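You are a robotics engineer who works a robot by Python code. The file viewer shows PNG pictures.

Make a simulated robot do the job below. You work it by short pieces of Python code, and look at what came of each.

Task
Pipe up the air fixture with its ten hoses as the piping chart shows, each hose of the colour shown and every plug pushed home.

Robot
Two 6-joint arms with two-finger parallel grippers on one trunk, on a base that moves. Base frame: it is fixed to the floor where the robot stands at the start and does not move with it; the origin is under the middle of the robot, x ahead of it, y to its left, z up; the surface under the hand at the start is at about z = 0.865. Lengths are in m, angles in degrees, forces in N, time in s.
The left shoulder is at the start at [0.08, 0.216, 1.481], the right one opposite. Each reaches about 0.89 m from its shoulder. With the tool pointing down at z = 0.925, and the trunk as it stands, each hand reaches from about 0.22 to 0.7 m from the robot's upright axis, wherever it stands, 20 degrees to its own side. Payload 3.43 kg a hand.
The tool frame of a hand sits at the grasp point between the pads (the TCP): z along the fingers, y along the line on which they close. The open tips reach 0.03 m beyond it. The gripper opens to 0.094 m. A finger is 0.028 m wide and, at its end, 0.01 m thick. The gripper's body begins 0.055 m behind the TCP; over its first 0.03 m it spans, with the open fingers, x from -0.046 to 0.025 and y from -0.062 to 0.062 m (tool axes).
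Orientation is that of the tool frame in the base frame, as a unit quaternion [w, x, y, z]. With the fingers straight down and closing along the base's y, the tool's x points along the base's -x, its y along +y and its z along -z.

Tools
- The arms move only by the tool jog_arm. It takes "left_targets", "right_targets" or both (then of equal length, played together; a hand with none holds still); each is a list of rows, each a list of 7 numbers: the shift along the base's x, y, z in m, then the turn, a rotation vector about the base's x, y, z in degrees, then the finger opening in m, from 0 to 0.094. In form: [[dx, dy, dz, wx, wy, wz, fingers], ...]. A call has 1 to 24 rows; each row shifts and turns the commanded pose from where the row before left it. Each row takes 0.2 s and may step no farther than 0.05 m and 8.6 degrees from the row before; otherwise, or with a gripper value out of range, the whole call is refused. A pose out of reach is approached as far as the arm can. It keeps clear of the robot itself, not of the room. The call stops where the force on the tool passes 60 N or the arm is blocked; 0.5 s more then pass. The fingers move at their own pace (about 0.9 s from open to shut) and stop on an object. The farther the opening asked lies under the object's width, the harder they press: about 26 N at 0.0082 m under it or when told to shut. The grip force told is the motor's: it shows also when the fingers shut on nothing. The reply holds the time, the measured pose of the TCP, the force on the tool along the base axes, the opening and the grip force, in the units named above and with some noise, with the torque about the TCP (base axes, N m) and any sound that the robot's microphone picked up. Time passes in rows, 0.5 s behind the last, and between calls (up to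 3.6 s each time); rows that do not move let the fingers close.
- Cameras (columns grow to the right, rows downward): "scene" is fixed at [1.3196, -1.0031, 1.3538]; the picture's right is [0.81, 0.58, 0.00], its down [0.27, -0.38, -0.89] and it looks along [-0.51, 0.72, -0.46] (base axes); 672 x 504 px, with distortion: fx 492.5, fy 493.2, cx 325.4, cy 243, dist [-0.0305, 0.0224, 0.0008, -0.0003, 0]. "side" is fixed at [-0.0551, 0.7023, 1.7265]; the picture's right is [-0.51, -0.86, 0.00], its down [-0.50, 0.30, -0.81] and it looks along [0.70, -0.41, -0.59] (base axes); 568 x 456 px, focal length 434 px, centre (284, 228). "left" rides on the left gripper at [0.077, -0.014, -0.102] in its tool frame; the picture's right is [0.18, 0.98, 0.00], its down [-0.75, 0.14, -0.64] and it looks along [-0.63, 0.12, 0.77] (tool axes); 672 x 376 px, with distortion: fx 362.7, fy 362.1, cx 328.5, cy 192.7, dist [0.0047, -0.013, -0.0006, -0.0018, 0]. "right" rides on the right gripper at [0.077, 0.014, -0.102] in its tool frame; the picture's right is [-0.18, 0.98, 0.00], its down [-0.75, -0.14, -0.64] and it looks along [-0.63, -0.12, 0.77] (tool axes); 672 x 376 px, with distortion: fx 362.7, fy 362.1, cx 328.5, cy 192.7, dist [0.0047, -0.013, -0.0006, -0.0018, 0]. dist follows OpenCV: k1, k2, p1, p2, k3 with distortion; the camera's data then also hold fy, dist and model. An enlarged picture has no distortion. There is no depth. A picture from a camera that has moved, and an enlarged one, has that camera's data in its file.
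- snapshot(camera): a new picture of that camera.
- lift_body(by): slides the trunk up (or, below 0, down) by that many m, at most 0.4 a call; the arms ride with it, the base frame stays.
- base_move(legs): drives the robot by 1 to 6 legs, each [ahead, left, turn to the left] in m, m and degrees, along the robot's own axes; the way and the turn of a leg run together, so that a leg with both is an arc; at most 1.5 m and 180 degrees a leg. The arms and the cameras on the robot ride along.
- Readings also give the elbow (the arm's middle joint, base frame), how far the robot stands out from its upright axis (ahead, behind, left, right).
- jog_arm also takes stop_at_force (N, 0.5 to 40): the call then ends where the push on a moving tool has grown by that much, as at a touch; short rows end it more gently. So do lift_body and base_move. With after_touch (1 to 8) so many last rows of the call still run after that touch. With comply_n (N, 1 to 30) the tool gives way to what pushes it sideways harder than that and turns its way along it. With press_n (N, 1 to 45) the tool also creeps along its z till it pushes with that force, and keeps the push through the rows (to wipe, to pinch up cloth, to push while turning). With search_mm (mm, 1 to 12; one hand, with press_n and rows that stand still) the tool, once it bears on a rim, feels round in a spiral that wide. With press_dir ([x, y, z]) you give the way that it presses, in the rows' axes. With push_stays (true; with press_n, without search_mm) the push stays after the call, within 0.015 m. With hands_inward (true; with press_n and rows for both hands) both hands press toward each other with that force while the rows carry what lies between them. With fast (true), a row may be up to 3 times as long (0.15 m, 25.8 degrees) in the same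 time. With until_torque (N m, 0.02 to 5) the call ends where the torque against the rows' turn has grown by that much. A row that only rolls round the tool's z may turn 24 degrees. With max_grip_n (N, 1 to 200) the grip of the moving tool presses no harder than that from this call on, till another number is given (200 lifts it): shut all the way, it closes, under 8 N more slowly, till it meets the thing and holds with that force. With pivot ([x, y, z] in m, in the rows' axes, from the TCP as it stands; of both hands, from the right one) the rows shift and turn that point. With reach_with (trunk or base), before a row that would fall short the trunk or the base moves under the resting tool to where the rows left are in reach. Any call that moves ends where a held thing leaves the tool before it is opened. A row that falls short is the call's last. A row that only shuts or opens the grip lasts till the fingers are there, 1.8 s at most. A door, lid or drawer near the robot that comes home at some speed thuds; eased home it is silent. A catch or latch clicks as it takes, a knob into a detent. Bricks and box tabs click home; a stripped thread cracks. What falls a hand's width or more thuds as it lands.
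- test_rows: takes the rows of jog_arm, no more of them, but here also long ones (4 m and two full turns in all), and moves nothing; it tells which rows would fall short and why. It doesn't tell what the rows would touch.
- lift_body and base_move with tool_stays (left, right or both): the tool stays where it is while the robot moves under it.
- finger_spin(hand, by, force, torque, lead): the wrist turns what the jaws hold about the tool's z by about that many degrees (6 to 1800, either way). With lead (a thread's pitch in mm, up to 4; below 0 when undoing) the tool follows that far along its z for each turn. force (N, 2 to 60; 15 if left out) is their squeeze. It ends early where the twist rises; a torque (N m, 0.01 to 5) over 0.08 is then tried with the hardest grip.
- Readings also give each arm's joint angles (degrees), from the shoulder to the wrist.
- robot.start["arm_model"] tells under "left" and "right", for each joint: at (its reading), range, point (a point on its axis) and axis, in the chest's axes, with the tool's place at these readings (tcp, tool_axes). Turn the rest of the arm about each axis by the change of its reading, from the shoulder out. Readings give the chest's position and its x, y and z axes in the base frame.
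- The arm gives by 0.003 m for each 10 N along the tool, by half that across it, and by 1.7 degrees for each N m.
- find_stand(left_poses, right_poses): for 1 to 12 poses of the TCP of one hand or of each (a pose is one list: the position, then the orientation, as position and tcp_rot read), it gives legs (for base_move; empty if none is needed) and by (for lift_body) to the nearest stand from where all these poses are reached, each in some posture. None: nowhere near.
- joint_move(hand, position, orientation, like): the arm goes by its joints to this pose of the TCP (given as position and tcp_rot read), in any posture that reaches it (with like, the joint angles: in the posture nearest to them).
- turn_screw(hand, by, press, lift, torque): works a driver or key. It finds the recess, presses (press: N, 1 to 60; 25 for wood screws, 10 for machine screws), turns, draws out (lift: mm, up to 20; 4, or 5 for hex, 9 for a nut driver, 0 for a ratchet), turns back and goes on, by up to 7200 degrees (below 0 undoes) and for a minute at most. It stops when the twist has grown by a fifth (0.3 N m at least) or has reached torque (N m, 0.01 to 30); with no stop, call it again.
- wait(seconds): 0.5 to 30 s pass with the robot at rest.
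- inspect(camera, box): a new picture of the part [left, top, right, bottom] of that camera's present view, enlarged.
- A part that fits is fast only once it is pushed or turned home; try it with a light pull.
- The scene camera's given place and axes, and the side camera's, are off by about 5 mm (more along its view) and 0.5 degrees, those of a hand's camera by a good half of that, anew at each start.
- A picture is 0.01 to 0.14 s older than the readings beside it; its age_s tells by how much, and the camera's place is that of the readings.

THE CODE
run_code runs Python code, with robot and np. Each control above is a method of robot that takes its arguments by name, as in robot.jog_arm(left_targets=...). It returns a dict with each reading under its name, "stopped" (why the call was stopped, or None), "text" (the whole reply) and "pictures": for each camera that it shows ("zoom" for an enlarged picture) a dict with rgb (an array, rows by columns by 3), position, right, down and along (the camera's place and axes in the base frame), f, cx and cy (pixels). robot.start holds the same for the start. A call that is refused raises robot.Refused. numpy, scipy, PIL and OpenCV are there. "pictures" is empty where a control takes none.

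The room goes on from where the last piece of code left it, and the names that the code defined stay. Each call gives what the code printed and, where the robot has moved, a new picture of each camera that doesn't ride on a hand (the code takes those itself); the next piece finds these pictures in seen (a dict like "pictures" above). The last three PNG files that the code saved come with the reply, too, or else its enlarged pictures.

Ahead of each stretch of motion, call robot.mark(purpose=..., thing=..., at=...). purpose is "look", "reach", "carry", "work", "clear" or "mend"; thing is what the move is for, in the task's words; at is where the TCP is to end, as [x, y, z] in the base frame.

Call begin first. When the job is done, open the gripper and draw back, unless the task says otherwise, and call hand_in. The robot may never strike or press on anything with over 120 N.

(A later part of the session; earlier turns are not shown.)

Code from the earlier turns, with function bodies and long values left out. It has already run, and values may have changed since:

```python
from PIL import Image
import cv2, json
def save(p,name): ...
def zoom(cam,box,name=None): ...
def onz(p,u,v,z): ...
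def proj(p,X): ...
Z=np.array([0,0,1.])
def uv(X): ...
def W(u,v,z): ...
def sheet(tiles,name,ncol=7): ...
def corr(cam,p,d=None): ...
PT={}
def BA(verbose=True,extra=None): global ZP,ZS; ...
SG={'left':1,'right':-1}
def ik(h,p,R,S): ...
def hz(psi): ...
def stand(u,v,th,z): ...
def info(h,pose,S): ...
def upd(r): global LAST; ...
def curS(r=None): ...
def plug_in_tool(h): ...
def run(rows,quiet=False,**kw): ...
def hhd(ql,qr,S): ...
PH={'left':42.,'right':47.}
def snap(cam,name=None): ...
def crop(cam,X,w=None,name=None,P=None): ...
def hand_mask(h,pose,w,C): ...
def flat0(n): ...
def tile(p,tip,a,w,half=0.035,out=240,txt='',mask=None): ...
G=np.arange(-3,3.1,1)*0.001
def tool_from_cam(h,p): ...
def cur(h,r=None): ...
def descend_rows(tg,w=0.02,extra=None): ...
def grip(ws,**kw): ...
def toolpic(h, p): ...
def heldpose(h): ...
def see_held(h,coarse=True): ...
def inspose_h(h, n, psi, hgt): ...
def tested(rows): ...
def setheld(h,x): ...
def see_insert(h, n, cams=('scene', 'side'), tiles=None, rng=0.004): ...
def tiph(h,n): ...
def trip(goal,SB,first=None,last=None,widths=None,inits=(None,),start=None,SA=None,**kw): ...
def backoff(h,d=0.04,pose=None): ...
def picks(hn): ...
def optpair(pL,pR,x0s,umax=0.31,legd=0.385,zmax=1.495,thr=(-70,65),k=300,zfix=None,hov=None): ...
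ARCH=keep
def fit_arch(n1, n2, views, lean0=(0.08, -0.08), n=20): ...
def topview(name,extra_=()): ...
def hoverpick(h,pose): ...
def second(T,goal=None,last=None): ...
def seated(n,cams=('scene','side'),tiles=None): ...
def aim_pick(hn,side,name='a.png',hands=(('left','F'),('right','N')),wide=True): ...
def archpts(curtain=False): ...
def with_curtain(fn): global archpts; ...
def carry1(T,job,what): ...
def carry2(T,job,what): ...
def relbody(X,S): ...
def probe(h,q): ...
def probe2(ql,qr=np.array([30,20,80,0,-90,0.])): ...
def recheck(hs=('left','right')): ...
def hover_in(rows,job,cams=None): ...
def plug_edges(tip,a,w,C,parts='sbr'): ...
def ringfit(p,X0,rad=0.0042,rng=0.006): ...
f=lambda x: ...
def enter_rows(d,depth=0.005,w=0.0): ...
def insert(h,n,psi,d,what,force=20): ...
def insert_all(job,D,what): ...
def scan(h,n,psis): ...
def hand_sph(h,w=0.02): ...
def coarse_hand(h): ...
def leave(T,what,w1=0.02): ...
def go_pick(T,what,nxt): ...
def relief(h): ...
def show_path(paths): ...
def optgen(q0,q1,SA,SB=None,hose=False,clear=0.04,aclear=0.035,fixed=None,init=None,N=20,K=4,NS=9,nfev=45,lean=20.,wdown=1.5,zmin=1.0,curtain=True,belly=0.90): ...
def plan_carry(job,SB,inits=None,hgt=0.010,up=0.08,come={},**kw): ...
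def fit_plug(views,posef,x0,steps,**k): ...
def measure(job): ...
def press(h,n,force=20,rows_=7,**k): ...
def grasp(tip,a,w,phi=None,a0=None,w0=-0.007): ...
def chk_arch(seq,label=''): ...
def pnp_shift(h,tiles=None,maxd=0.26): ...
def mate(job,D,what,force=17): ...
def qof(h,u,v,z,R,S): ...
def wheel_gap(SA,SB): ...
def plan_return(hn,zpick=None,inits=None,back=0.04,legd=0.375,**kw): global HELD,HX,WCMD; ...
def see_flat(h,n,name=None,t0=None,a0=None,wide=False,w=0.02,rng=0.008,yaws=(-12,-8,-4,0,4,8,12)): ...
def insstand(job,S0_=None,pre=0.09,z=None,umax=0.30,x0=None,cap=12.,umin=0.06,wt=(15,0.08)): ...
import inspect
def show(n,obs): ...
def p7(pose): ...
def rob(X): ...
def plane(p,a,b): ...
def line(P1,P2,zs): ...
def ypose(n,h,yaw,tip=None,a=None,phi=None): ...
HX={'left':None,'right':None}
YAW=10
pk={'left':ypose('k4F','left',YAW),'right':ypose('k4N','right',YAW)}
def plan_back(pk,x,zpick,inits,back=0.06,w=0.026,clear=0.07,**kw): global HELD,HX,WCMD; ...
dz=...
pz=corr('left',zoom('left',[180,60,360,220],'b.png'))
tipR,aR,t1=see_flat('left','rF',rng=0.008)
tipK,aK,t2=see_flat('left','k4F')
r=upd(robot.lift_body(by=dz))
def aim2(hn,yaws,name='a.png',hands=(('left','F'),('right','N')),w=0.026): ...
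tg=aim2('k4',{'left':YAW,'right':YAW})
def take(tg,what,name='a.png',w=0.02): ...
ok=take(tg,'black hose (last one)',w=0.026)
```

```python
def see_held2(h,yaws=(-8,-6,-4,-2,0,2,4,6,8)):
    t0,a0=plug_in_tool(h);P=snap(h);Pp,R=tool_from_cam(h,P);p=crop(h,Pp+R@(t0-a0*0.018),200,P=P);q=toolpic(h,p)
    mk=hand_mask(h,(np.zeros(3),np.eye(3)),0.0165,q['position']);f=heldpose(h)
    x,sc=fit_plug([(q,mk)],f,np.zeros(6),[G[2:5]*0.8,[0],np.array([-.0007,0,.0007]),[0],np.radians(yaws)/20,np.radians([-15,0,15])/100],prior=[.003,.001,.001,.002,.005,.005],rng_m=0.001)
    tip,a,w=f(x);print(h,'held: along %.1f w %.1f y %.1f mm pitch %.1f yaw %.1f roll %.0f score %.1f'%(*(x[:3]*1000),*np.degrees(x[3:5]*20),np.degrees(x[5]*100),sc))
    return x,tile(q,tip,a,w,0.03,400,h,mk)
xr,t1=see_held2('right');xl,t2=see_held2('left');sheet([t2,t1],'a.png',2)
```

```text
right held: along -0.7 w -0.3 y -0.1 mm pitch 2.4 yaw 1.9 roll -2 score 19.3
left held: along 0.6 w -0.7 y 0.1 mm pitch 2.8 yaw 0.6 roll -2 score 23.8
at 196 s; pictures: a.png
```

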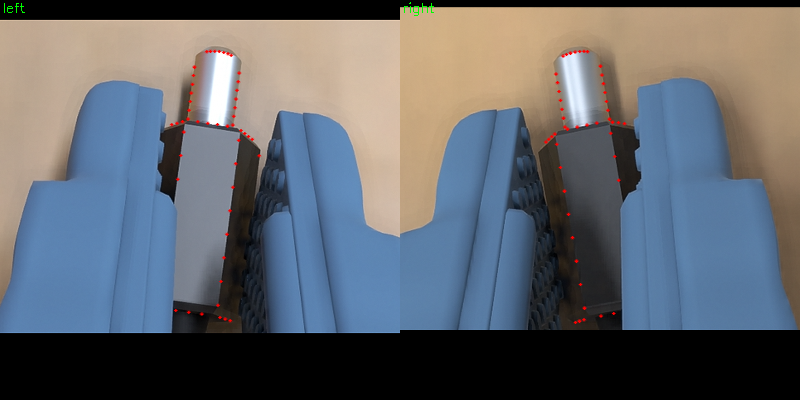

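```python
setheld('right',[xr[0],xr[1]*.5,xr[2],np.clip(xr[3]*.3,-.0005,.0005),xr[4]*0.5,xr[5]])
DZ=0.195;S=curS();SU=(S[0],S[1],S[2],S[3]+DZ)
for job in [{'left':('B-',-85),'right':('1-',-15)},{'left':('B-',-70),'right':('1-',-15)},{'left':('B-',-85),'right':('1-',-28)},{'left':('B-',-70),'right':('1-',-28)}]:
    print(job);Si=insstand(job,S0_=SU,x0=([.15,.1,-.45],[.2,.2,-.5],[.1,0,-.3]))
    ql=ik('left',*inspose_h('left',*job['left'],-0.012),Si)[0];qr=ik('right',*inspose_h('right',*job['right'],-0.012),Si)[0];print('  hands',round(hhd(ql,qr,Si),3))
```

```text
{'left': ('B-', -85), 'right': ('1-', -15)}
stand [  0.3     0.266 -37.17    1.461]
   left ('B-', -85) [ -8  12  79  33 -58 -49] m=54 env pegs 0.012 body 0.106 {}
   right ('1-', -15) [  4 -11 104  25 -52 -34] m=43 env front 0.050 body 0.087 {'b2': np.float64(0.023), 'k2': np.float64(0.019)}
  hands 0.206
{'left': ('B-', -70), 'right': ('1-', -15)}
stand [  0.3     0.266 -37.17    1.461]
   left ('B-', -70) [-13   9  84  18 -50 -26] m=49 env pegs 0.012 body 0.104 {}
   right ('1-', -15) [  4 -11 104  25 -52 -34] m=43 env front 0.050 body 0.087 {'b2': np.float64(0.023), 'k2': np.float64(0.019)}
  hands 0.188
{'left': ('B-', -85), 'right': ('1-', -28)}
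stand [  0.3     0.242 -27.444   1.461]
   left ('B-', -85) [-16  16  74  34 -58 -52] m=46 env pegs 0.012 body 0.105 {}
   right ('1-', -28) [  4 -20 112   5 -44  -5] m=35 env front 0.042 body 0.074 {'k2': np.float64(0.022)}
  hands 0.19
{'left': ('B-', -70), 'right': ('1-', -28)}
stand [  0.3     0.242 -27.535   1.461]
   left ('B-', -70) [-21  12  80  20 -50 -29] m=41 env pegs 0.012 body 0.104 {}
   right ('1-', -28) [  4 -20 112   5 -44  -5] m=35 env front 0.042 body 0.074 {'k2': np.float64(0.022)}
  hands 0.171
at 196 s; pictures: none, as the robot has not moved
```

```python
for h,n,pss in (('left','B-',(-100,-85,-70,-55)),('right','1-',(-40,-28,-15,0))):
    for ps in pss:
        p=inspose_h(h,n,ps,-0.012);print(h,ps,info(h,p,SU),'| pre',info(h,backoff(h,0.09,inspose_h(h,n,ps,0.02)),SU))
```

```text
left -100 unreach | pre [-37  33  64  41 -76 -65] m=25 env chart 0.097 body 0.100
left -85 [-46  37  40  39 -45 -59] m=16 env pegs 0.012 body 0.096 | pre [-41  24  79  31 -70 -45] m=21 env pegs 0.107 body 0.099
left -70 [-50  31  51  22 -40 -31] m=12 env pegs 0.012 body 0.091 | pre [-47  19  87  17 -64 -24] m=15 env pegs 0.107 body 0.094
left -55 [-55  29  54   0 -37   1] m=7 env pegs 0.012 body 0.087 | pre [-55  17  90   0 -61   0] m=7 env pegs 0.107 body 0.086
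right -40 [ 61 -34 120  24 -43 -32] m=27 env front 0.027 body -0.060 | pre [ 78 -46 141  33 -59 -46] m=6 env front 0.133 body -0.029
right -28 [ 72 -30 118  39 -57 -57] m=29 env front 0.042 body -0.026 | pre [ 94 -38 138  44 -81 -66] m=9 env front 0.146 body 0.030
right -15 [ 80 -25 115  45 -72 -72] m=27 env front 0.050 body 0.002 | pre [ 99 -28 133  48 -97 -74] m=8 env front 0.150 body 0.042
right 0 [ 83 -18 110  47 -87 -83] m=24 env front 0.050 body 0.034 | pre [  98  -17  126   51 -110  -81] m=5 env pegs 0.143 body 0.055
at 196 s; pictures: none, as the robot has not moved
```

```python
job={'left':('B-',-80),'right':('1-',-18)}
robot.mark(purpose='carry',thing='black hose (last one)',at=[float(a) for a in inspose_h('right',*job['right'],-0.012)[0]])
r=upd(robot.lift_body(by=DZ));print(r['stopped'],curS()[3],[(r[h+'_width'],r[h+'_contact_force']) for h in SG])
xr,t1=see_held2('right');xl,t2=see_held2('left');sheet([t2,t1],'a.png',2)
Si=stand(0.30,0.25,-36,curS()[3])
def plan_carry2(job,SB,inits=None,hgt=0.010,up=0.08,come={},**kw):
    goal={h:inspose_h(h,n,p,hgt) for h,(n,p) in job.items()}
    last={h:(goal[h][0]+Z*come.get(h,(0.008,0.028))[1]-hz(job[h][1])*come.get(h,(0.008,0.028))[0],goal[h][1]) for h in job}
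    if inits is None: inits=[{h:ik(h,last[h][0]+Z*up-hz(job[h][1])*0.03,goal[h][1],SB)[0] for h in job}]
    return trip(goal,SB,first=None,last=last,hose=True,inits=inits,**kw)
T=plan_carry2(job,Si,come={'left':(0.015,0.035),'right':(0.02,0.035)},zmin=1.04,lean=5,clear=0.055,NS=15)
```

```text
None 1.4569 [(0.0145, [0.3, -0.5, -0.2]), (0.0148, [-0.3, 0.4, -0.1])]
right held: along -0.6 w -0.7 y -0.3 mm pitch 2.4 yaw 1.4 roll -1 score 23.8
left held: along -0.1 w 0.9 y -0.1 mm pitch 3.1 yaw 0.5 roll -2 score 23.9
cost 2.74
arms 1 left arm 0.095 Tkey@0.98; left fing 0.070 masterT@0.76; left body 0.107 @1.0; left marg 16.387 @0.45; right arm 0.073 chart@0.0; right fing 0.057 chart@0.06; right body 0.102 @1.0; right marg 9.004 @0.65 | hands 0.097@0.0 | span 0.286..0.467
   arches  all over 0.03
left [[1.056, 0.551, 1.05], [1.043, 0.527, 1.039], [1.028, 0.5, 1.03], [1.011, 0.472, 1.024], [0.993, 0.443, 1.023], [0.974, 0.415, 1.028], [0.952, 0.388, 1.039]] axis [ 0.04  0.29 -0.96]
right [[1.066, -0.009, 1.053], [1.04, 0.019, 1.039], [1.002, 0.041, 1.028], [0.955, 0.06, 1.021], [0.904, 0.078, 1.02], [0.852, 0.097, 1.026], [0.798, 0.117, 1.039]] axis [-0.18 -0.21 -0.96]
drive left arm 0.096 Tkey@0.0; left fing 0.068 chart@0.96; left body 0.107 @0.12; left marg 27.210 @0.0; right arm 0.133 pegs@0.0; right fing 0.110 pegs@0.0; right body 0.102 @0.08; right marg 13.057 @0.0 | hands 0.251@0.17 | span 0.286..0.286
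   arches  all over 0.03
  leg [ -0.033  -0.029 -35.591] umax 0.34 leg dist 1.053
arms 2 left arm 0.034 pegs@1.0; left fing 0.008 AB@1.0; left body 0.105 @0.69; left marg 27.210 @0.0; right arm 0.067 front@1.0; right fing 0.008 front@1.0; right body 0.079 @0.65; right marg 13.057 @0.0 | hands 0.187@1.0 | span 0.217..0.286
   arches  right k2 0.028@1.0
left [[0.869, -0.007, 1.039], [0.855, -0.023, 1.019], [0.84, -0.039, 0.999], [0.826, -0.055, 0.979], [0.815, -0.069, 0.959], [0.813, -0.078, 0.941], [0.814, -0.085, 0.923]] axis [ 0.  0. -1.]
right [[0.586, -0.138, 1.039], [0.588, -0.147, 1.019], [0.592, -0.157, 0.999], [0.598, -0.168, 0.979], [0.604, -0.178, 0.959], [0.613, -0.183, 0.941], [0.623, -0.186, 0.923]] axis [ 0. -0. -1.]
rows 14 7
at 199 s; pictures: scene, side, a.png
```

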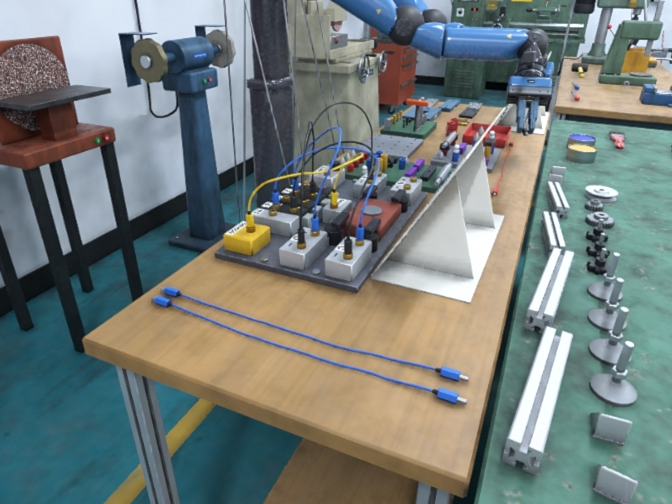

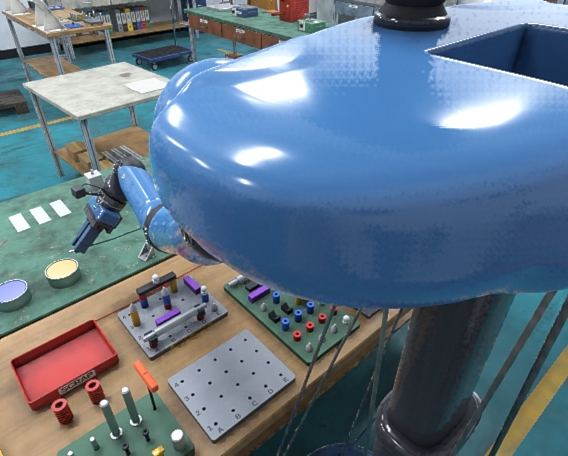

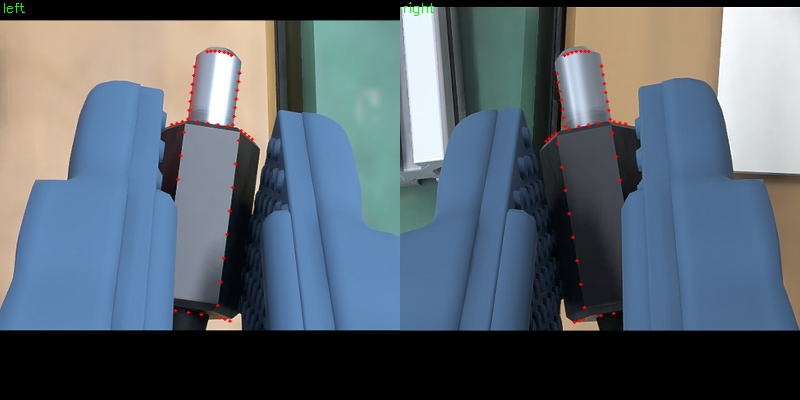

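```python
setheld('right',[xr[0],xr[1]*.5,xr[2],np.clip(xr[3]*.3,-.0005,.0005),xr[4]*0.8,xr[5]])
setheld('left',[0.0003,0,xl[2],np.clip(xl[3]*.3,-.0005,.0005),xl[4]*0.5,xl[5]])
what='black hose (last one)'
ok=carry1(T,job,what) and carry2(T,job,what)
xr,t1=see_held2('right');xl,t2=see_held2('left');sheet([t2,t1],'a.png',2)
zoom('scene',[230,20,470,200],'b.png')
```

```text
rows 14 every row is in reach
lifted None [(0.0145, [-0.3, 0.0, -0.5]), (0.0148, [0.3, -0.3, 0.0])] []
drive left arm 0.096 Tkey@0.0; left fing 0.070 chart@0.96; left body 0.107 @0.17; left marg 27.000 @0.0; right arm 0.132 pegs@0.0; right fing 0.110 pegs@0.0; right body 0.102 @0.17; right marg 13.100 @0.0 | hands 0.251@0.0 | span 0.284..0.284
   arches  all over 0.03
  leg [ -0.033  -0.028 -35.592] umax 0.34 leg dist 1.053
landed [  0.301   0.248 -36.486   1.458] aim [  0.3     0.25  -36.      1.457] None []
right held: along -0.6 w -0.1 y 0.0 mm pitch 7.5 yaw 1.0 roll -2 score 19.0
left held: along 0.2 w 0.2 y -0.2 mm pitch 3.0 yaw -0.1 roll -0 score 21.6
at 205 s; pictures: scene, side, a.png, b.png
```

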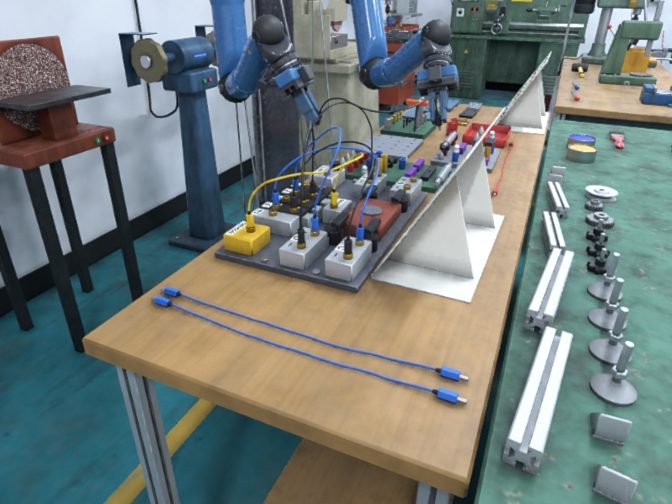

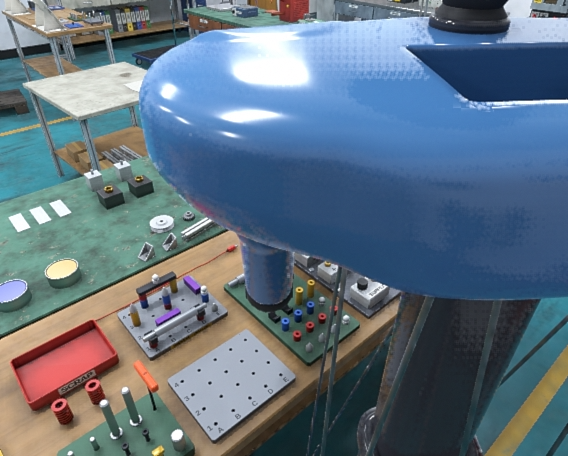

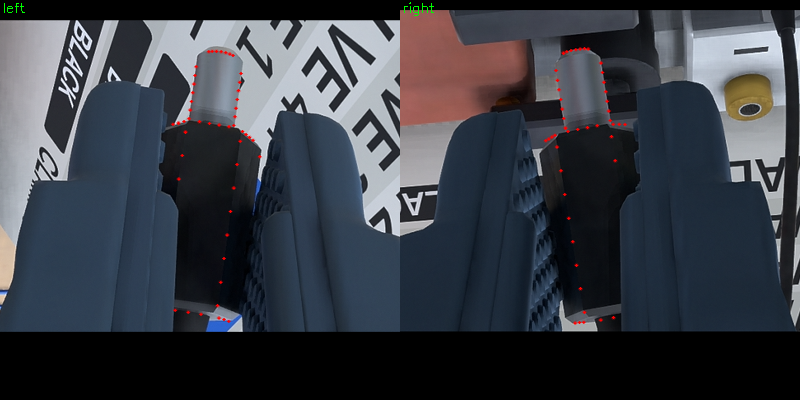

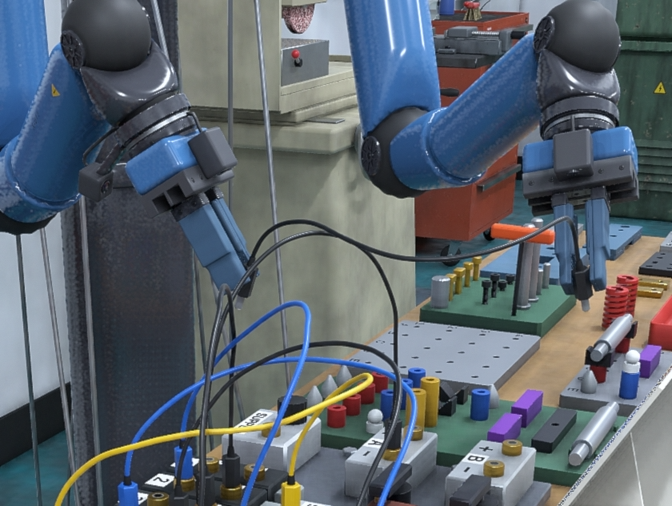

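```python
x=HX['right'].copy();x[4]=np.radians(1.0)/20;x[2]=-0.0001;setheld('right',x)
x=HX['left'].copy();x[4]=0;setheld('left',x)
goal={h:inspose_h(h,n,p,0.010) for h,(n,p) in job.items()}
rows=second(T,goal=goal)
if rows is not None: D=hover_in(rows,job)
```

```text
cost 0.22
arms left arm 0.033 pegs@1.0; left fing 0.008 AB@1.0; left body 0.105 @0.73; left marg 27.079 @0.0; right arm 0.067 front@1.0; right fing 0.008 front@1.0; right body 0.080 @0.67; right marg 13.193 @0.0 | hands 0.187@1.0 | span 0.217..0.283
   arches  right k2 0.028@1.0
left [[0.866, -0.011, 1.04], [0.853, -0.027, 1.019], [0.839, -0.041, 0.998], [0.826, -0.056, 0.978], [0.815, -0.068, 0.959], [0.813, -0.077, 0.941], [0.814, -0.085, 0.923]] axis [-0.  0. -1.]
right [[0.585, -0.139, 1.04], [0.592, -0.149, 1.019], [0.597, -0.159, 0.998], [0.601, -0.169, 0.978], [0.605, -0.178, 0.959], [0.613, -0.183, 0.941], [0.623, -0.186, 0.923]] axis [ 0. -0. -1.]
rows 7 every row is in reach
hover None [(0.0145, [-0.2, 0.2, -1.0]), (0.0147, [-0.1, 0.1, 0.2])] []
   outline fit [-0.2  1. ] -> [-0.9  1.2] 22.7
   outline fit [-0.2  0.8] -> [0. 0.] 0.0
left B- left: ring 0.79 [-0.9  1.2] plug 21 [0.  0.1] ok | scene: ring 0.94 [0.  0.2] plug 20 [-0.   0.6] ok | side: ring 0.18 [0. 0.] plug 0 [0. 0.] NO 
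   tip-socket (u,v,z) mm [ 1.27  1.36 10.99] sd [0.28 0.84 0.35] by readings [ 0.6  2.8 11. ] resid 0.9
   outline fit [ 4.  -1.2] -> [ 4.6 -0.8] 21.4
   outline fit [1.  0.6] -> [ 0.6 -0.6] 20.3
   outline fit [-0.8  0.6] -> [0. 0.] 0.0
right 1- right: ring 0.79 [ 4.6 -0.8] plug 20 [-0.   0.2] ok | scene: ring 0.79 [0. 0.] plug 16 [-1.4  0.3] NO | side: ring 0.18 [0. 0.] plug 0 [0. 0.] NO 
   tip-socket (u,v,z) mm [ 0.06  0.07 11.75] sd [1.8  0.81 0.89] by readings [ 1.4 -0.1 12.8] resid 0.4
at 207 s; pictures: scene, side, a.png, b.png, c.png
```

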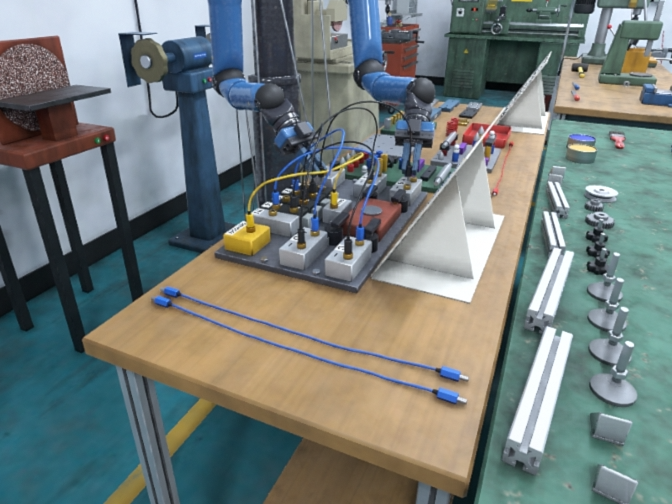

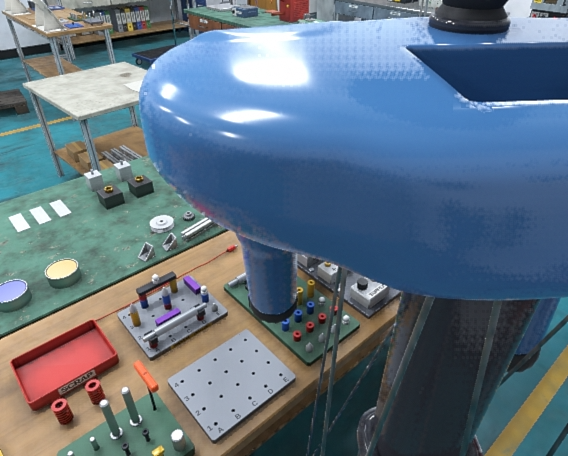

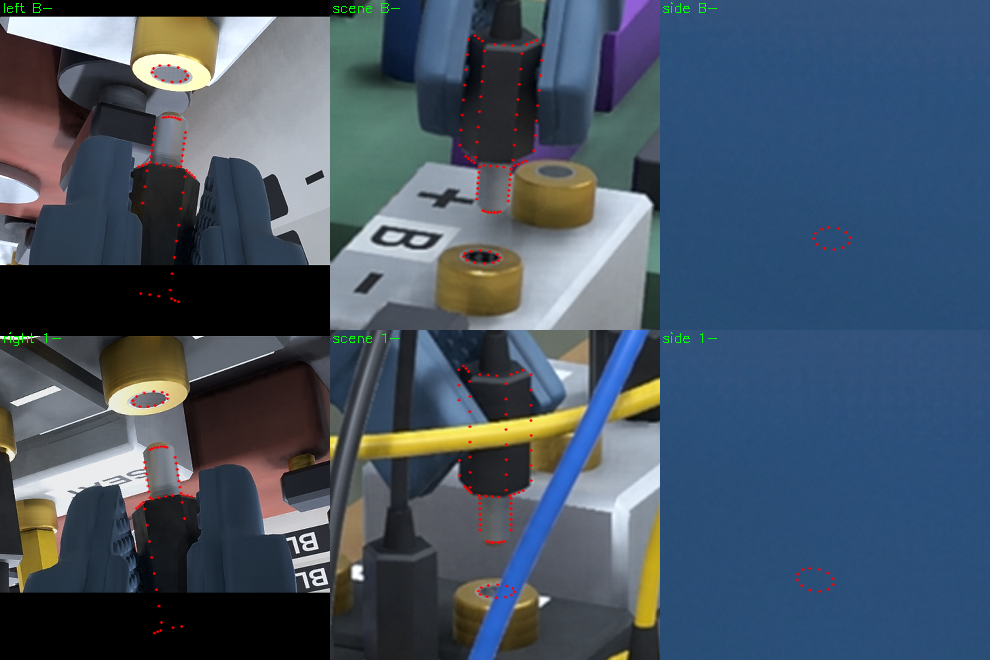

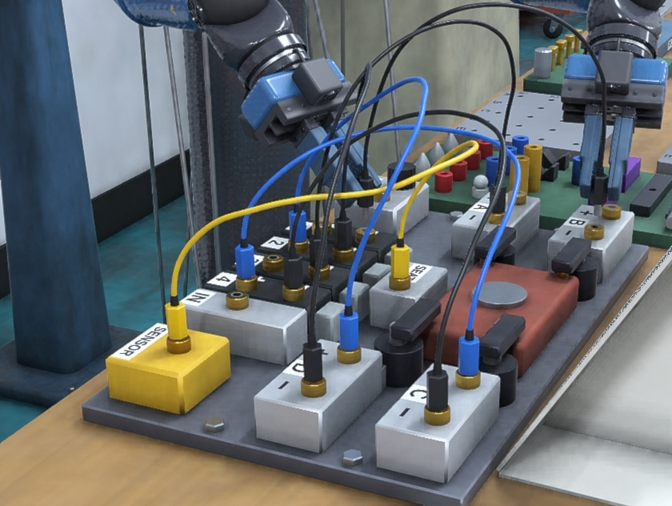

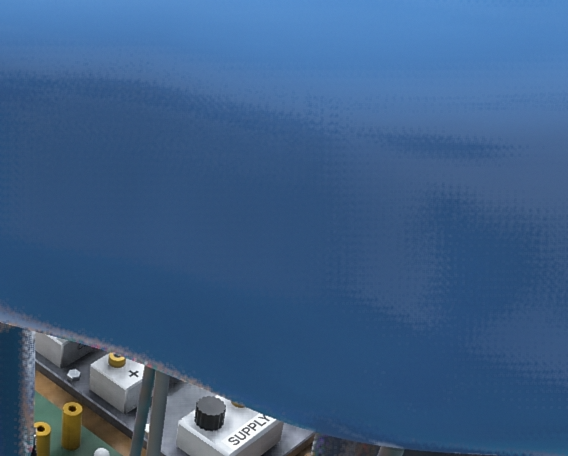

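```python
src=inspect.getsource(see_insert).replace("rng=0.004):","rng=0.004,smin=16.5):").replace("s2>16.5","s2>smin")
exec(src)
tl=[]
for i in range(2):
    dR=see_insert('right','1-',cams=('scene',),tiles=tl if i==0 else None,rng=0.005,smin=14.5)
dL=see_insert('left','B-',cams=('scene',),tiles=tl)
for h,(n,ps) in job.items():
    d,sd=pnp_shift(h); print(h,np.round(tiph(h,n),1),np.round(tiph(h,n)+uv(d)*1000,1))
sheet(tl,'a.png',2)
```

```text
outline fit [1.  0.6] -> [ 0.5 -0.5] 20.3
right 1- right: ring 0.87 [ 5. -1.] plug 21 [-0.   0.2] ok | scene: ring 0.79 [0. 0.] plug 16 [-1.4  0.3] ok 
   tip-socket (u,v,z) mm [-0.47  0.48 11.95] sd [0.44 0.31 0.33] by readings [ 1.4 -0.1 12.8] resid 0.6
   outline fit [1.  0.6] -> [ 0.6 -0.6] 20.3
right 1- right: ring 0.86 [ 5. -1.] plug 20 [-0.   0.2] ok | scene: ring 0.79 [0. 0.] plug 16 [-1.4  0.3] ok 
   tip-socket (u,v,z) mm [-0.45  0.46 11.96] sd [0.44 0.31 0.33] by readings [ 1.4 -0.1 12.8] resid 0.6
left B- left: ring 0.81 [-0.2  1. ] plug 21 [0.  0.1] ok | scene: ring 0.94 [0.  0.2] plug 20 [-0.   0.5] ok 
   tip-socket (u,v,z) mm [ 0.8   1.49 10.92] sd [0.28 0.84 0.35] by readings [ 0.6  2.8 11. ] resid 0.4
   outline fit [-6. -6.] -> [0. 0.] 0.0
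   outline fit [-0.2  1. ] -> [-0.1  1.4] 15.3
left pnp ['B-'] shift [-0.4 -0.3  0.5] sd [0.57 1.76 0.9 ] resid 0.3
left [ 0.6  2.8 11. ] [ 0.2  2.4 11.5]
   outline fit [ 2.4 -3. ] -> [ 3.1 -0.6] 11.8
right pnp ['3+', '1-'] shift [-1.5  0.5 -1.4] sd [0.59 0.53 0.37] resid 0.8
right [ 1.4 -0.1 12.8] [-0.2  0.3 11.4]
at 207 s; pictures: a.png
```

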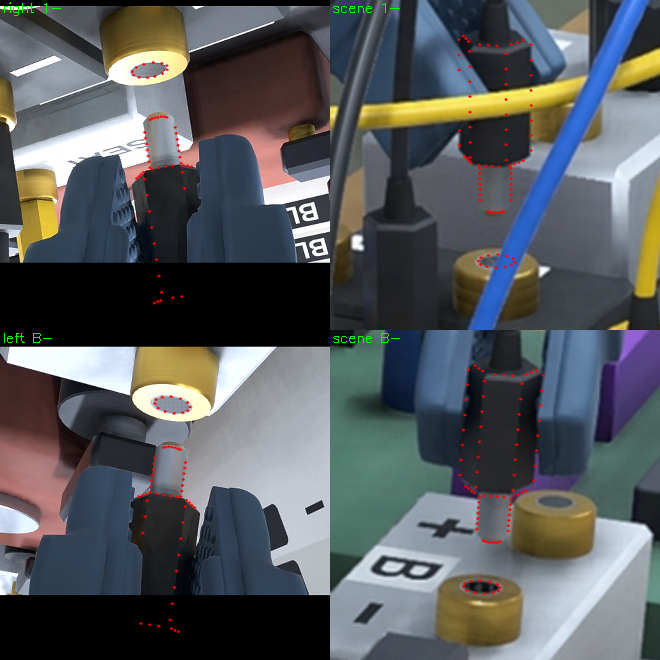

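```python
D={'left':W(0.0008,0.0018,0.0110),'right':W(-0.0004,0.0004,0.0118)}
src=inspect.getsource(mate).replace("ok=press(h,n,force,6)","ok=press(h,n,force,7)");exec(src)
mate(job,D,'black hose',force=18)
```

```text
left entered: depth -5.3 F [ 0.1 -1.1  3.6]
right entered: depth -5.0 F [ 3.1 -0.6  2.7]
left B- pressed: sank -7.9 F [-1.3, -1.6, 15.5] ['heard: snap'] None
right 1- pressed: sank -10.0 F [0.3, 0.6, 13.9] ['heard: snap'] None
ALL SNAPPED
at 211 s; pictures: scene, side, a.png
```

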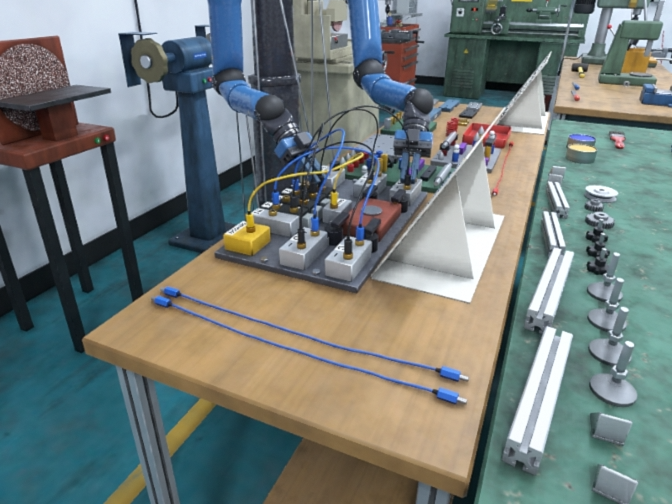

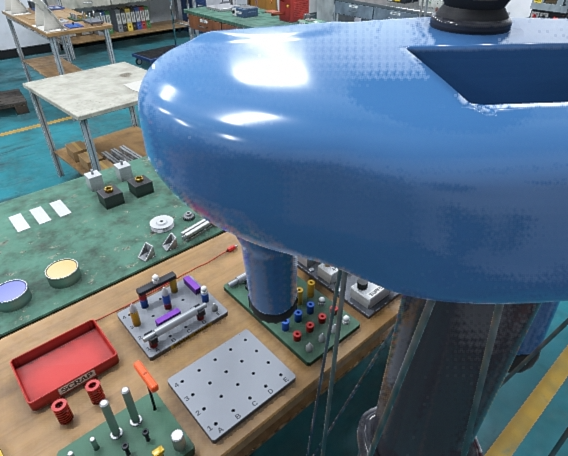

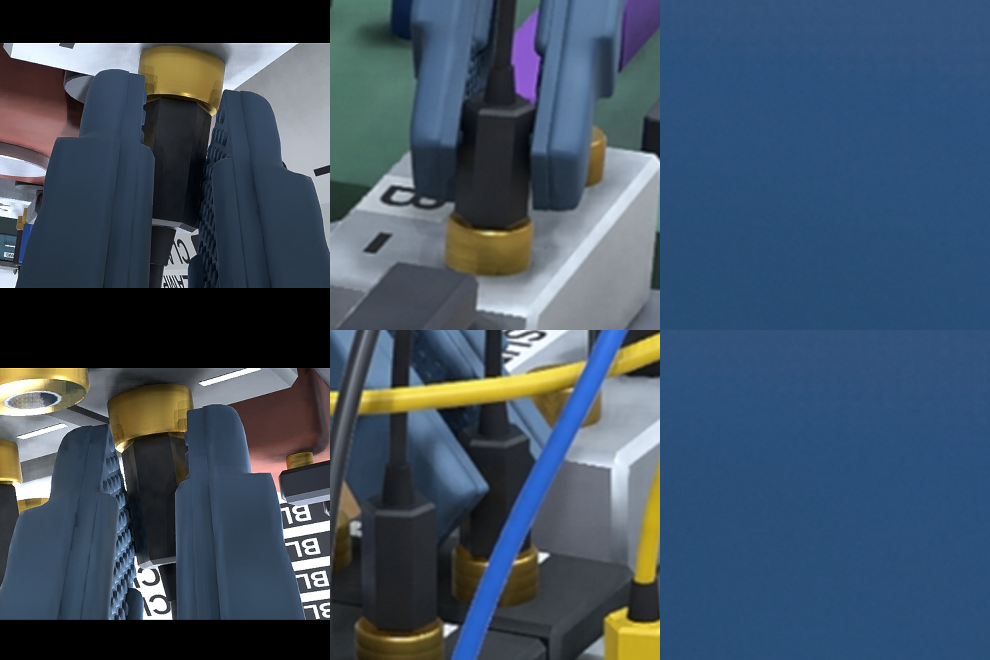

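```python
PH['left']=42
a=zoom('scene',[200,80,440,260],'a.png');b=zoom('scene',[130,260,490,430],'b.png');save(snap('left'),'c.png')
for n in ('b3N','b3F','b4N','b4F'): print(n,np.round(uv(PT[n+'t']),4),np.round(uv(PT[n+'r']),4))
```

```text
b3N [ 0.5177 -0.6586  0.8576] [ 0.5646 -0.6586  0.8576]
b3F [ 1.0781 -0.6575  0.8574] [ 1.0312 -0.6579  0.8578]
b4N [ 0.5241 -0.6903  0.8577] [ 0.5711 -0.6913  0.8576]
b4F [ 1.0843 -0.7045  0.8575] [ 1.0374 -0.703   0.8577]
at 211 s; pictures: a.png, b.png, c.png
```

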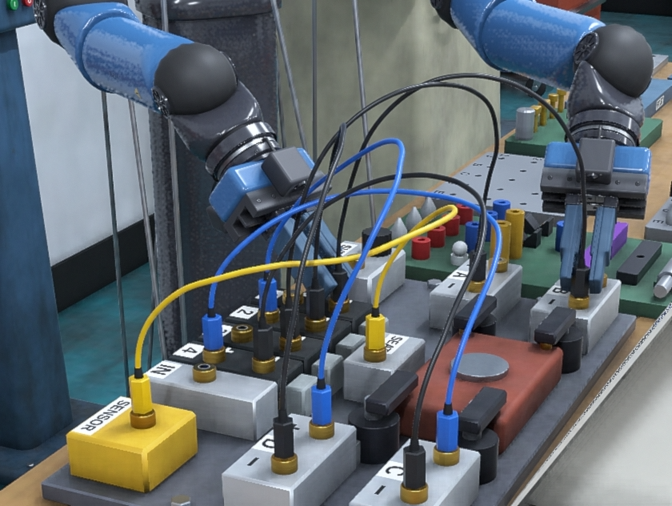

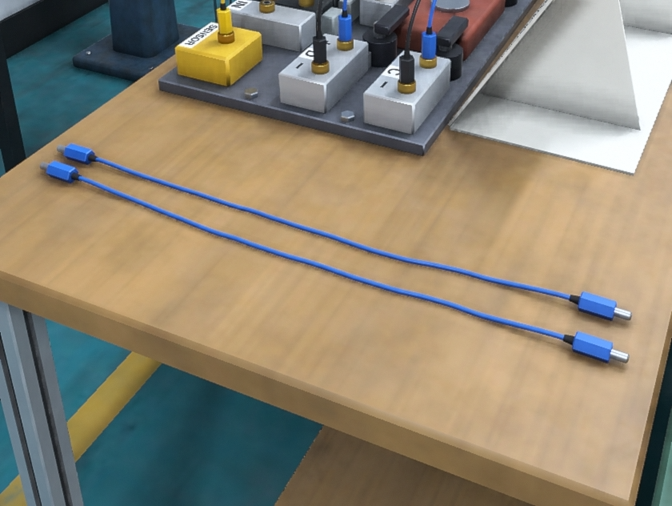

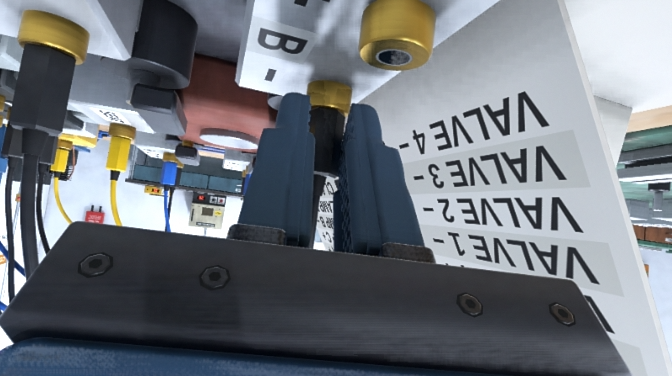

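```python
A_=corr('scene',a);B_=corr('scene',b)
ARCH['k4']=fit_arch('1-','B-',[(A_,[(339,250),(345,200),(360,150),(385,108),(420,85),(470,75),(520,86),(560,118),(580,160),(585,210)])],lean0=(0.03,))
ARCH['k3']=fit_arch('3-','A-',[(A_,[(318,240),(322,190),(345,125),(380,98),(420,85),(460,86),(490,105),(497,140),(490,190)])],lean0=(0.03,))
for n,q in dict(b3Nt=(58,149),b3Ft=(630,315),b4Nt=(42,166),b4Ft=(627,357.5)).items(): print(n,np.round(uv(onz(B_,*q,ZP)-PT[n])*1000,1))
topview('a.png')
T=plan_return('b3',back=0.06,legd=0.375,NS=17,aclear=0.045,inits=[{'left':np.array([20,10,125,0,-90,-90.]),'right':np.array([5,0,100,25,-90,-55.])},{'left':np.array([10,30,115,0,-90,-90.]),'right':np.array([5,25,55,25,-90,-55.])}])
```

```text
1- B- cost 19.2 [[0.623, -0.186, 0.949], [0.622, -0.174, 0.994], [0.622, -0.148, 1.032], [0.627, -0.112, 1.062], [0.646, -0.074, 1.08], [0.68, -0.044, 1.088], [0.723, -0.03, 1.082], [0.765, -0.036, 1.063], [0.795, -0.054, 1.033], [0.81, -0.074, 0.994], [0.814, -0.085, 0.949]]
3- A- cost 40.4 [[0.623, -0.282, 0.949], [0.642, -0.28, 0.991], [0.652, -0.279, 1.036], [0.659, -0.268, 1.08], [0.682, -0.239, 1.108], [0.71, -0.203, 1.114], [0.731, -0.163, 1.104], [0.739, -0.126, 1.077], [0.735, -0.101, 1.038], [0.725, -0.089, 0.995], [0.717, -0.085, 0.949]]
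b3Nt [ 1.  -2.3 -0. ]
b3Ft [-1.1 -0.6  0.2]
b4Nt [ 1.3 -0.6 -0.1]
b4Ft [-1.2  1.1  0.1]
stand [  0.308  -0.381 -54.242   1.458] margin 6.4
cost 5.15
arms 1 left arm 0.006 pegs@0.0; left fing -0.002 AB@0.0; left body 0.093 @1.0; left marg 7.998 @1.0; right arm 0.048 front@0.0; right fing -0.002 front@0.0; right body 0.074 @0.33; right marg 8.000 @1.0 | hands 0.119@1.0 | span 0.217..0.290
   arches  left k4 0.002@0.02; right k4 0.002@0.02
left [[0.816, -0.088, 0.9], [0.81, -0.054, 0.933], [0.812, -0.013, 0.964], [0.81, 0.019, 1.003], [0.793, 0.03, 1.051], [0.765, 0.026, 1.104], [0.722, 0.014, 1.169]] axis [ 0.9   0.39 -0.19]
right [[0.625, -0.187, 0.9], [0.591, -0.176, 0.931], [0.571, -0.171, 0.947], [0.556, -0.169, 0.954], [0.541, -0.17, 0.954], [0.526, -0.169, 0.952], [0.509, -0.165, 0.947]] axis [-0.64 -0.16 -0.76]
drive left arm 0.117 pegs@0.33; left fing 0.222 headsL@0.21; left body 0.093 @0.38; left marg 7.998 @0.0; right arm 0.134 front@0.0; right fing 0.051 front@0.0; right body 0.102 @0.75; right marg 8.000 @0.0 | hands 0.119@0.75 | span 0.286..0.286
   arches  all over 0.03
  leg [  0.457  -0.439 -17.767] umax 0.329 leg dist 0.46
arms 2 left arm 0.047 lanes@1.0; left fing 0.010 lanes@1.0; left body 0.093 @0.0; left marg 7.998 @0.0; right arm 0.055 lanes@1.0; right fing 0.011 lanes@1.0; right body 0.096 @1.0; right marg 2.431 @1.0 | hands 0.009@1.0 | span 0.286..0.444
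   arches  left k2 0.009@1.0
left [[0.639, -0.735, 1.169], [0.729, -0.741, 1.138], [0.816, -0.745, 1.101], [0.899, -0.739, 1.057], [0.975, -0.719, 1.002], [1.037, -0.689, 0.938], [1.078, -0.657, 0.881]] axis [1.   0.01 0.  ]
right [[0.381, -0.84, 0.947], [0.44, -0.86, 0.921], [0.495, -0.871, 0.904], [0.535, -0.862, 0.901], [0.552, -0.821, 0.904], [0.554, -0.751, 0.899], [0.54, -0.659, 0.882]] axis [-1.  0.  0.]
rows 14 16
wheel gap 0.245
at 211 s; pictures: a.png
```

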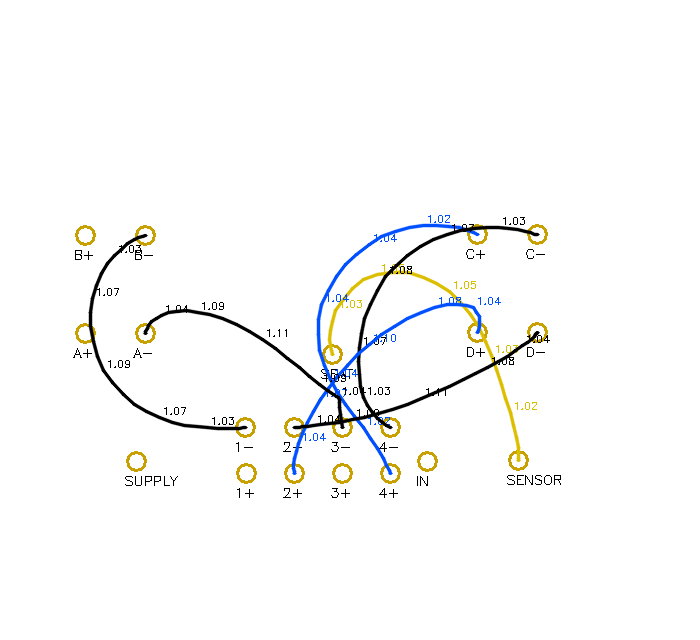

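```python
pr=snap('right');save(pr,'b.png');PR=corr('right',pr)
V4=[(A_,[(339,250),(345,200),(360,150),(385,108),(420,85),(470,75),(520,86),(560,118),(580,160),(585,210)])]
c1=fit_arch('1-','B-',V4,lean0=(-0.03,));c2=fit_arch('1-','B-',V4,lean0=(-0.08,))
im=pr['rgb'].copy()
for A,col in ((ARCH['k4'],(255,0,0)),(c1,(0,255,0)),(c2,(255,255,0))):
    for X in A:
        if (X-PR['position'])@PR['along']>0.02:
            q=proj(PR,X)[0]
            if abs(q).max()<2000: cv2.circle(im,(int(q[0]),int(q[1])),2,col,-1)
Image.fromarray(im).resize((1344,752)).save('b.png')
```

```text
1- B- cost 15.4 [[0.623, -0.186, 0.949], [0.628, -0.189, 0.995], [0.641, -0.194, 1.039], [0.662, -0.199, 1.08], [0.697, -0.196, 1.11], [0.74, -0.181, 1.12], [0.777, -0.157, 1.107], [0.801, -0.131, 1.077], [0.813, -0.108, 1.038], [0.815, -0.092, 0.995], [0.814, -0.085, 0.949]]
1- B- cost 15.4 [[0.623, -0.186, 0.949], [0.628, -0.189, 0.995], [0.641, -0.194, 1.039], [0.662, -0.199, 1.08], [0.697, -0.196, 1.11], [0.74, -0.181, 1.12], [0.777, -0.157, 1.107], [0.801, -0.131, 1.077], [0.813, -0.108, 1.038], [0.815, -0.092, 0.995], [0.814, -0.085, 0.949]]
at 211 s; pictures: b.png
```

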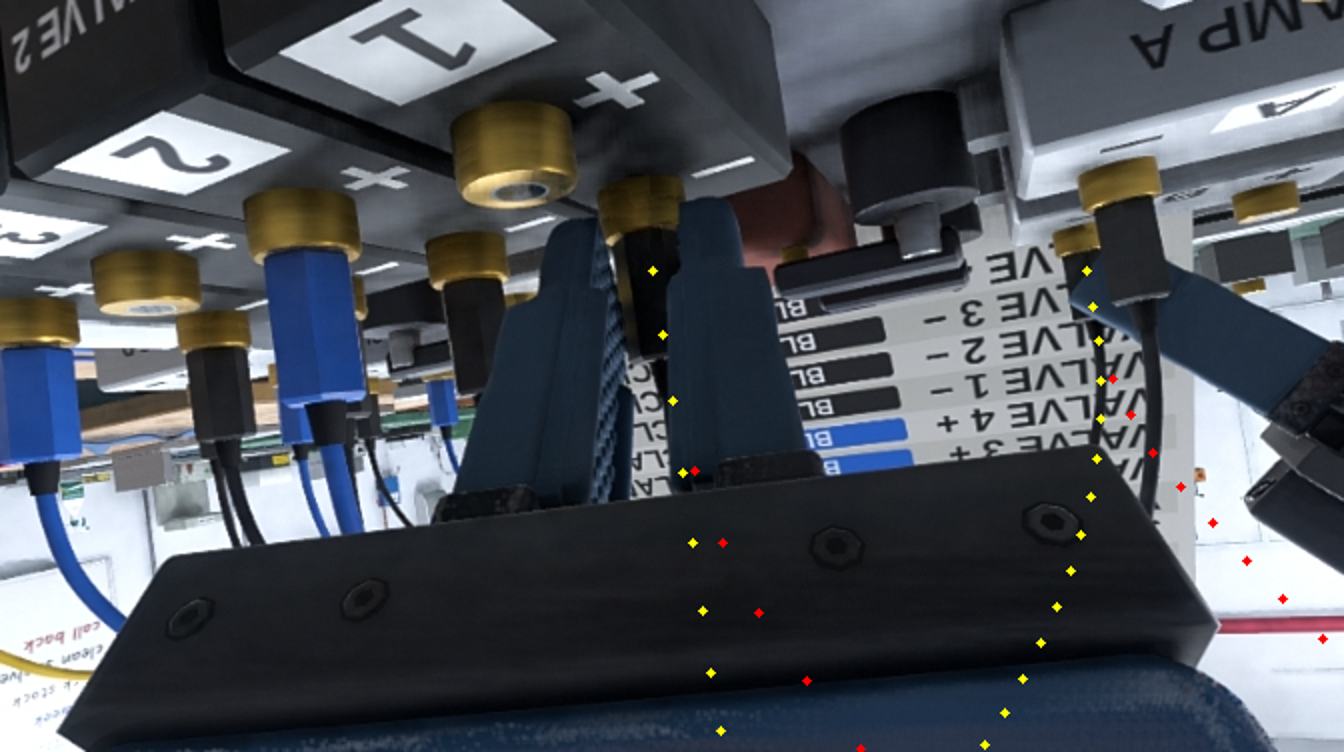

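```python
ARCH['k4']=c2
T=plan_return('b3',back=0.06,legd=0.375,NS=17,aclear=0.05,inits=[{'left':np.array([20,10,125,0,-90,-90.]),'right':np.array([5,0,100,25,-90,-55.])},{'left':np.array([10,30,115,0,-90,-90.]),'right':np.array([5,25,75,25,-90,-55.])}])
for h in SG: print(h,info(h,T['pk'][h],T['SB']),'| hover',info(h,T['goal'][h],T['SB']))
```

```text
stand [  0.308  -0.381 -54.242   1.458] margin 6.4
cost 7.02
arms 1 left arm 0.006 pegs@0.0; left fing -0.002 AB@0.0; left body 0.104 @0.16; left marg 16.369 @0.53; right arm 0.048 front@0.0; right fing -0.002 front@0.0; right body 0.075 @0.22; right marg 7.990 @0.84 | hands 0.182@0.0 | span 0.217..0.480
   arches  left k4 0.002@0.02; right k4 0.002@0.02
left [[0.816, -0.088, 0.9], [0.811, -0.053, 0.934], [0.842, -0.031, 0.984], [0.891, 0.001, 1.048], [0.959, 0.028, 1.097], [1.027, 0.044, 1.113], [1.097, 0.055, 1.12]] axis [ 0.61  0.2  -0.77]
right [[0.625, -0.187, 0.9], [0.59, -0.176, 0.933], [0.575, -0.175, 0.991], [0.57, -0.19, 1.061], [0.599, -0.223, 1.113], [0.633, -0.248, 1.139], [0.663, -0.265, 1.158]] axis [-0.35 -0.67 -0.66]
drive left arm 0.070 chart@0.62; left fing 0.051 chart@0.58; left body 0.122 @0.08; left marg 22.112 @0.0; right arm 0.206 front@0.08; right fing 0.229 headsR@0.08; right body 0.108 @0.46; right marg 7.997 @0.0 | hands 0.316@0.38 | span 0.480..0.480
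   arches  all over 0.03
  leg [  0.457  -0.439 -17.767] umax 0.329 leg dist 0.46
arms 2 left arm 0.047 lanes@1.0; left fing 0.010 lanes@1.0; left body 0.114 @1.0; left marg 13.376 @0.69; right arm 0.055 lanes@1.0; right fing 0.011 lanes@1.0; right body 0.096 @1.0; right marg 2.431 @1.0 | hands 0.009@1.0 | span 0.413..0.480
   arches  left k2 0.009@1.0
left [[1.008, -0.811, 1.12], [1.042, -0.816, 1.071], [1.074, -0.817, 1.025], [1.098, -0.807, 0.991], [1.111, -0.778, 0.958], [1.101, -0.72, 0.922], [1.078, -0.657, 0.881]] axis [1.   0.01 0.  ]
right [[0.497, -0.983, 1.158], [0.53, -0.962, 1.103], [0.563, -0.933, 1.046], [0.594, -0.894, 0.99], [0.616, -0.827, 0.937], [0.595, -0.742, 0.904], [0.54, -0.659, 0.882]] axis [-1.  0.  0.]
rows 15 18
wheel gap 0.245
left [  10   28   43  -48  -44 -108] m=21 env lanes 0.023 body 0.115 | hover [  10   25   52  -44  -48 -114] m=30 env lanes 0.047 body 0.114
right [ -45   38   28   -7 -109   -9] m=6 env lanes 0.031 body 0.097 | hover [ -45   42   24   -7 -109   -9] m=2 env lanes 0.055 body 0.096
at 211 s; pictures: none, as the robot has not moved
```

```python
pk=picks('b3');z=curS()[3]
x,m=optpair(pk['left'],pk['right'],[(0.31,-0.39,-52,z)],zfix=z,umax=0.318,legd=0.375);print(np.round(x,3),m)
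T=plan_back(pk,x,z,w=0.02,clear=0.055,aclear=0.045,NS=17,inits=[{'left':np.array([20,10,125,0,-90,-90.]),'right':np.array([5,0,100,25,-90,-55.])},{'left':np.array([20,10,120,0,-90,-90.]),'right':np.array([-10,10,80,0,-90,-30.])}])
print(wheel_gap(curS(),T['SB']))
for h in SG: print(h,info(h,T['pk'][h],T['SB']),'| hover',info(h,T['goal'][h],T['SB']))
```

```text
[  0.318  -0.338 -54.353   1.458] 6.846000489531001
cost 9.81
arms 1 left arm 0.006 pegs@0.0; left fing -0.002 AB@0.0; left body 0.100 @0.84; left marg 7.961 @1.0; right arm 0.048 front@0.0; right fing -0.002 front@0.0; right body 0.070 @0.35; right marg 7.999 @1.0 | hands 0.182@0.0 | span 0.217..0.370
   arches  left k4 0.002@0.02; right k4 0.002@0.02
left [[0.816, -0.088, 0.9], [0.81, -0.048, 0.94], [0.829, -0.02, 0.984], [0.843, 0.008, 1.034], [0.842, 0.033, 1.084], [0.827, 0.056, 1.134], [0.802, 0.079, 1.186]] axis [0.97 0.18 0.19]
right [[0.625, -0.187, 0.9], [0.585, -0.174, 0.937], [0.571, -0.169, 0.957], [0.558, -0.167, 0.961], [0.543, -0.167, 0.957], [0.528, -0.165, 0.955], [0.514, -0.162, 0.952]] axis [-0.5   0.03 -0.87]
drive left arm 0.111 pegs@0.54; left fing 0.200 chart@0.25; left body 0.102 @0.67; left marg 7.961 @0.0; right arm 0.137 front@0.0; right fing 0.056 front@0.0; right body 0.102 @0.83; right marg 7.999 @0.0 | hands 0.250@0.71 | span 0.370..0.370
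   arches  all over 0.03
  leg [  0.434  -0.402 -17.877] umax 0.333 leg dist 0.492
arms 2 left arm 0.047 lanes@1.0; left fing 0.010 lanes@1.0; left body 0.101 @0.1; left marg 7.961 @0.0; right arm 0.055 lanes@1.0; right fing 0.011 lanes@1.0; right body 0.099 @1.0; right marg 3.497 @1.0 | hands 0.019@1.0 | span 0.322..0.444
   arches  left k2 0.024@1.0
left [[0.743, -0.655, 1.186], [0.771, -0.737, 1.174], [0.825, -0.793, 1.137], [0.905, -0.798, 1.069], [0.982, -0.771, 1.001], [1.043, -0.716, 0.934], [1.078, -0.657, 0.881]] axis [1.   0.01 0.  ]
right [[0.396, -0.797, 0.952], [0.436, -0.815, 0.932], [0.488, -0.832, 0.911], [0.533, -0.839, 0.905], [0.561, -0.819, 0.91], [0.563, -0.755, 0.907], [0.54, -0.659, 0.882]] axis [-1.  0.  0.]
rows 17 18
0.26938240310016925
left [  6  36  29 -55 -43 -97] m=7 env lanes 0.023 body 0.117 | hover [   6   31   42  -48  -48 -106] m=20 env lanes 0.047 body 0.115
right [ -40   37   29  -10 -108  -14] m=7 env lanes 0.031 body 0.099 | hover [ -41   42   25  -10 -109  -13] m=3 env lanes 0.055 body 0.099
at 211 s; pictures: none, as the robot has not moved
```

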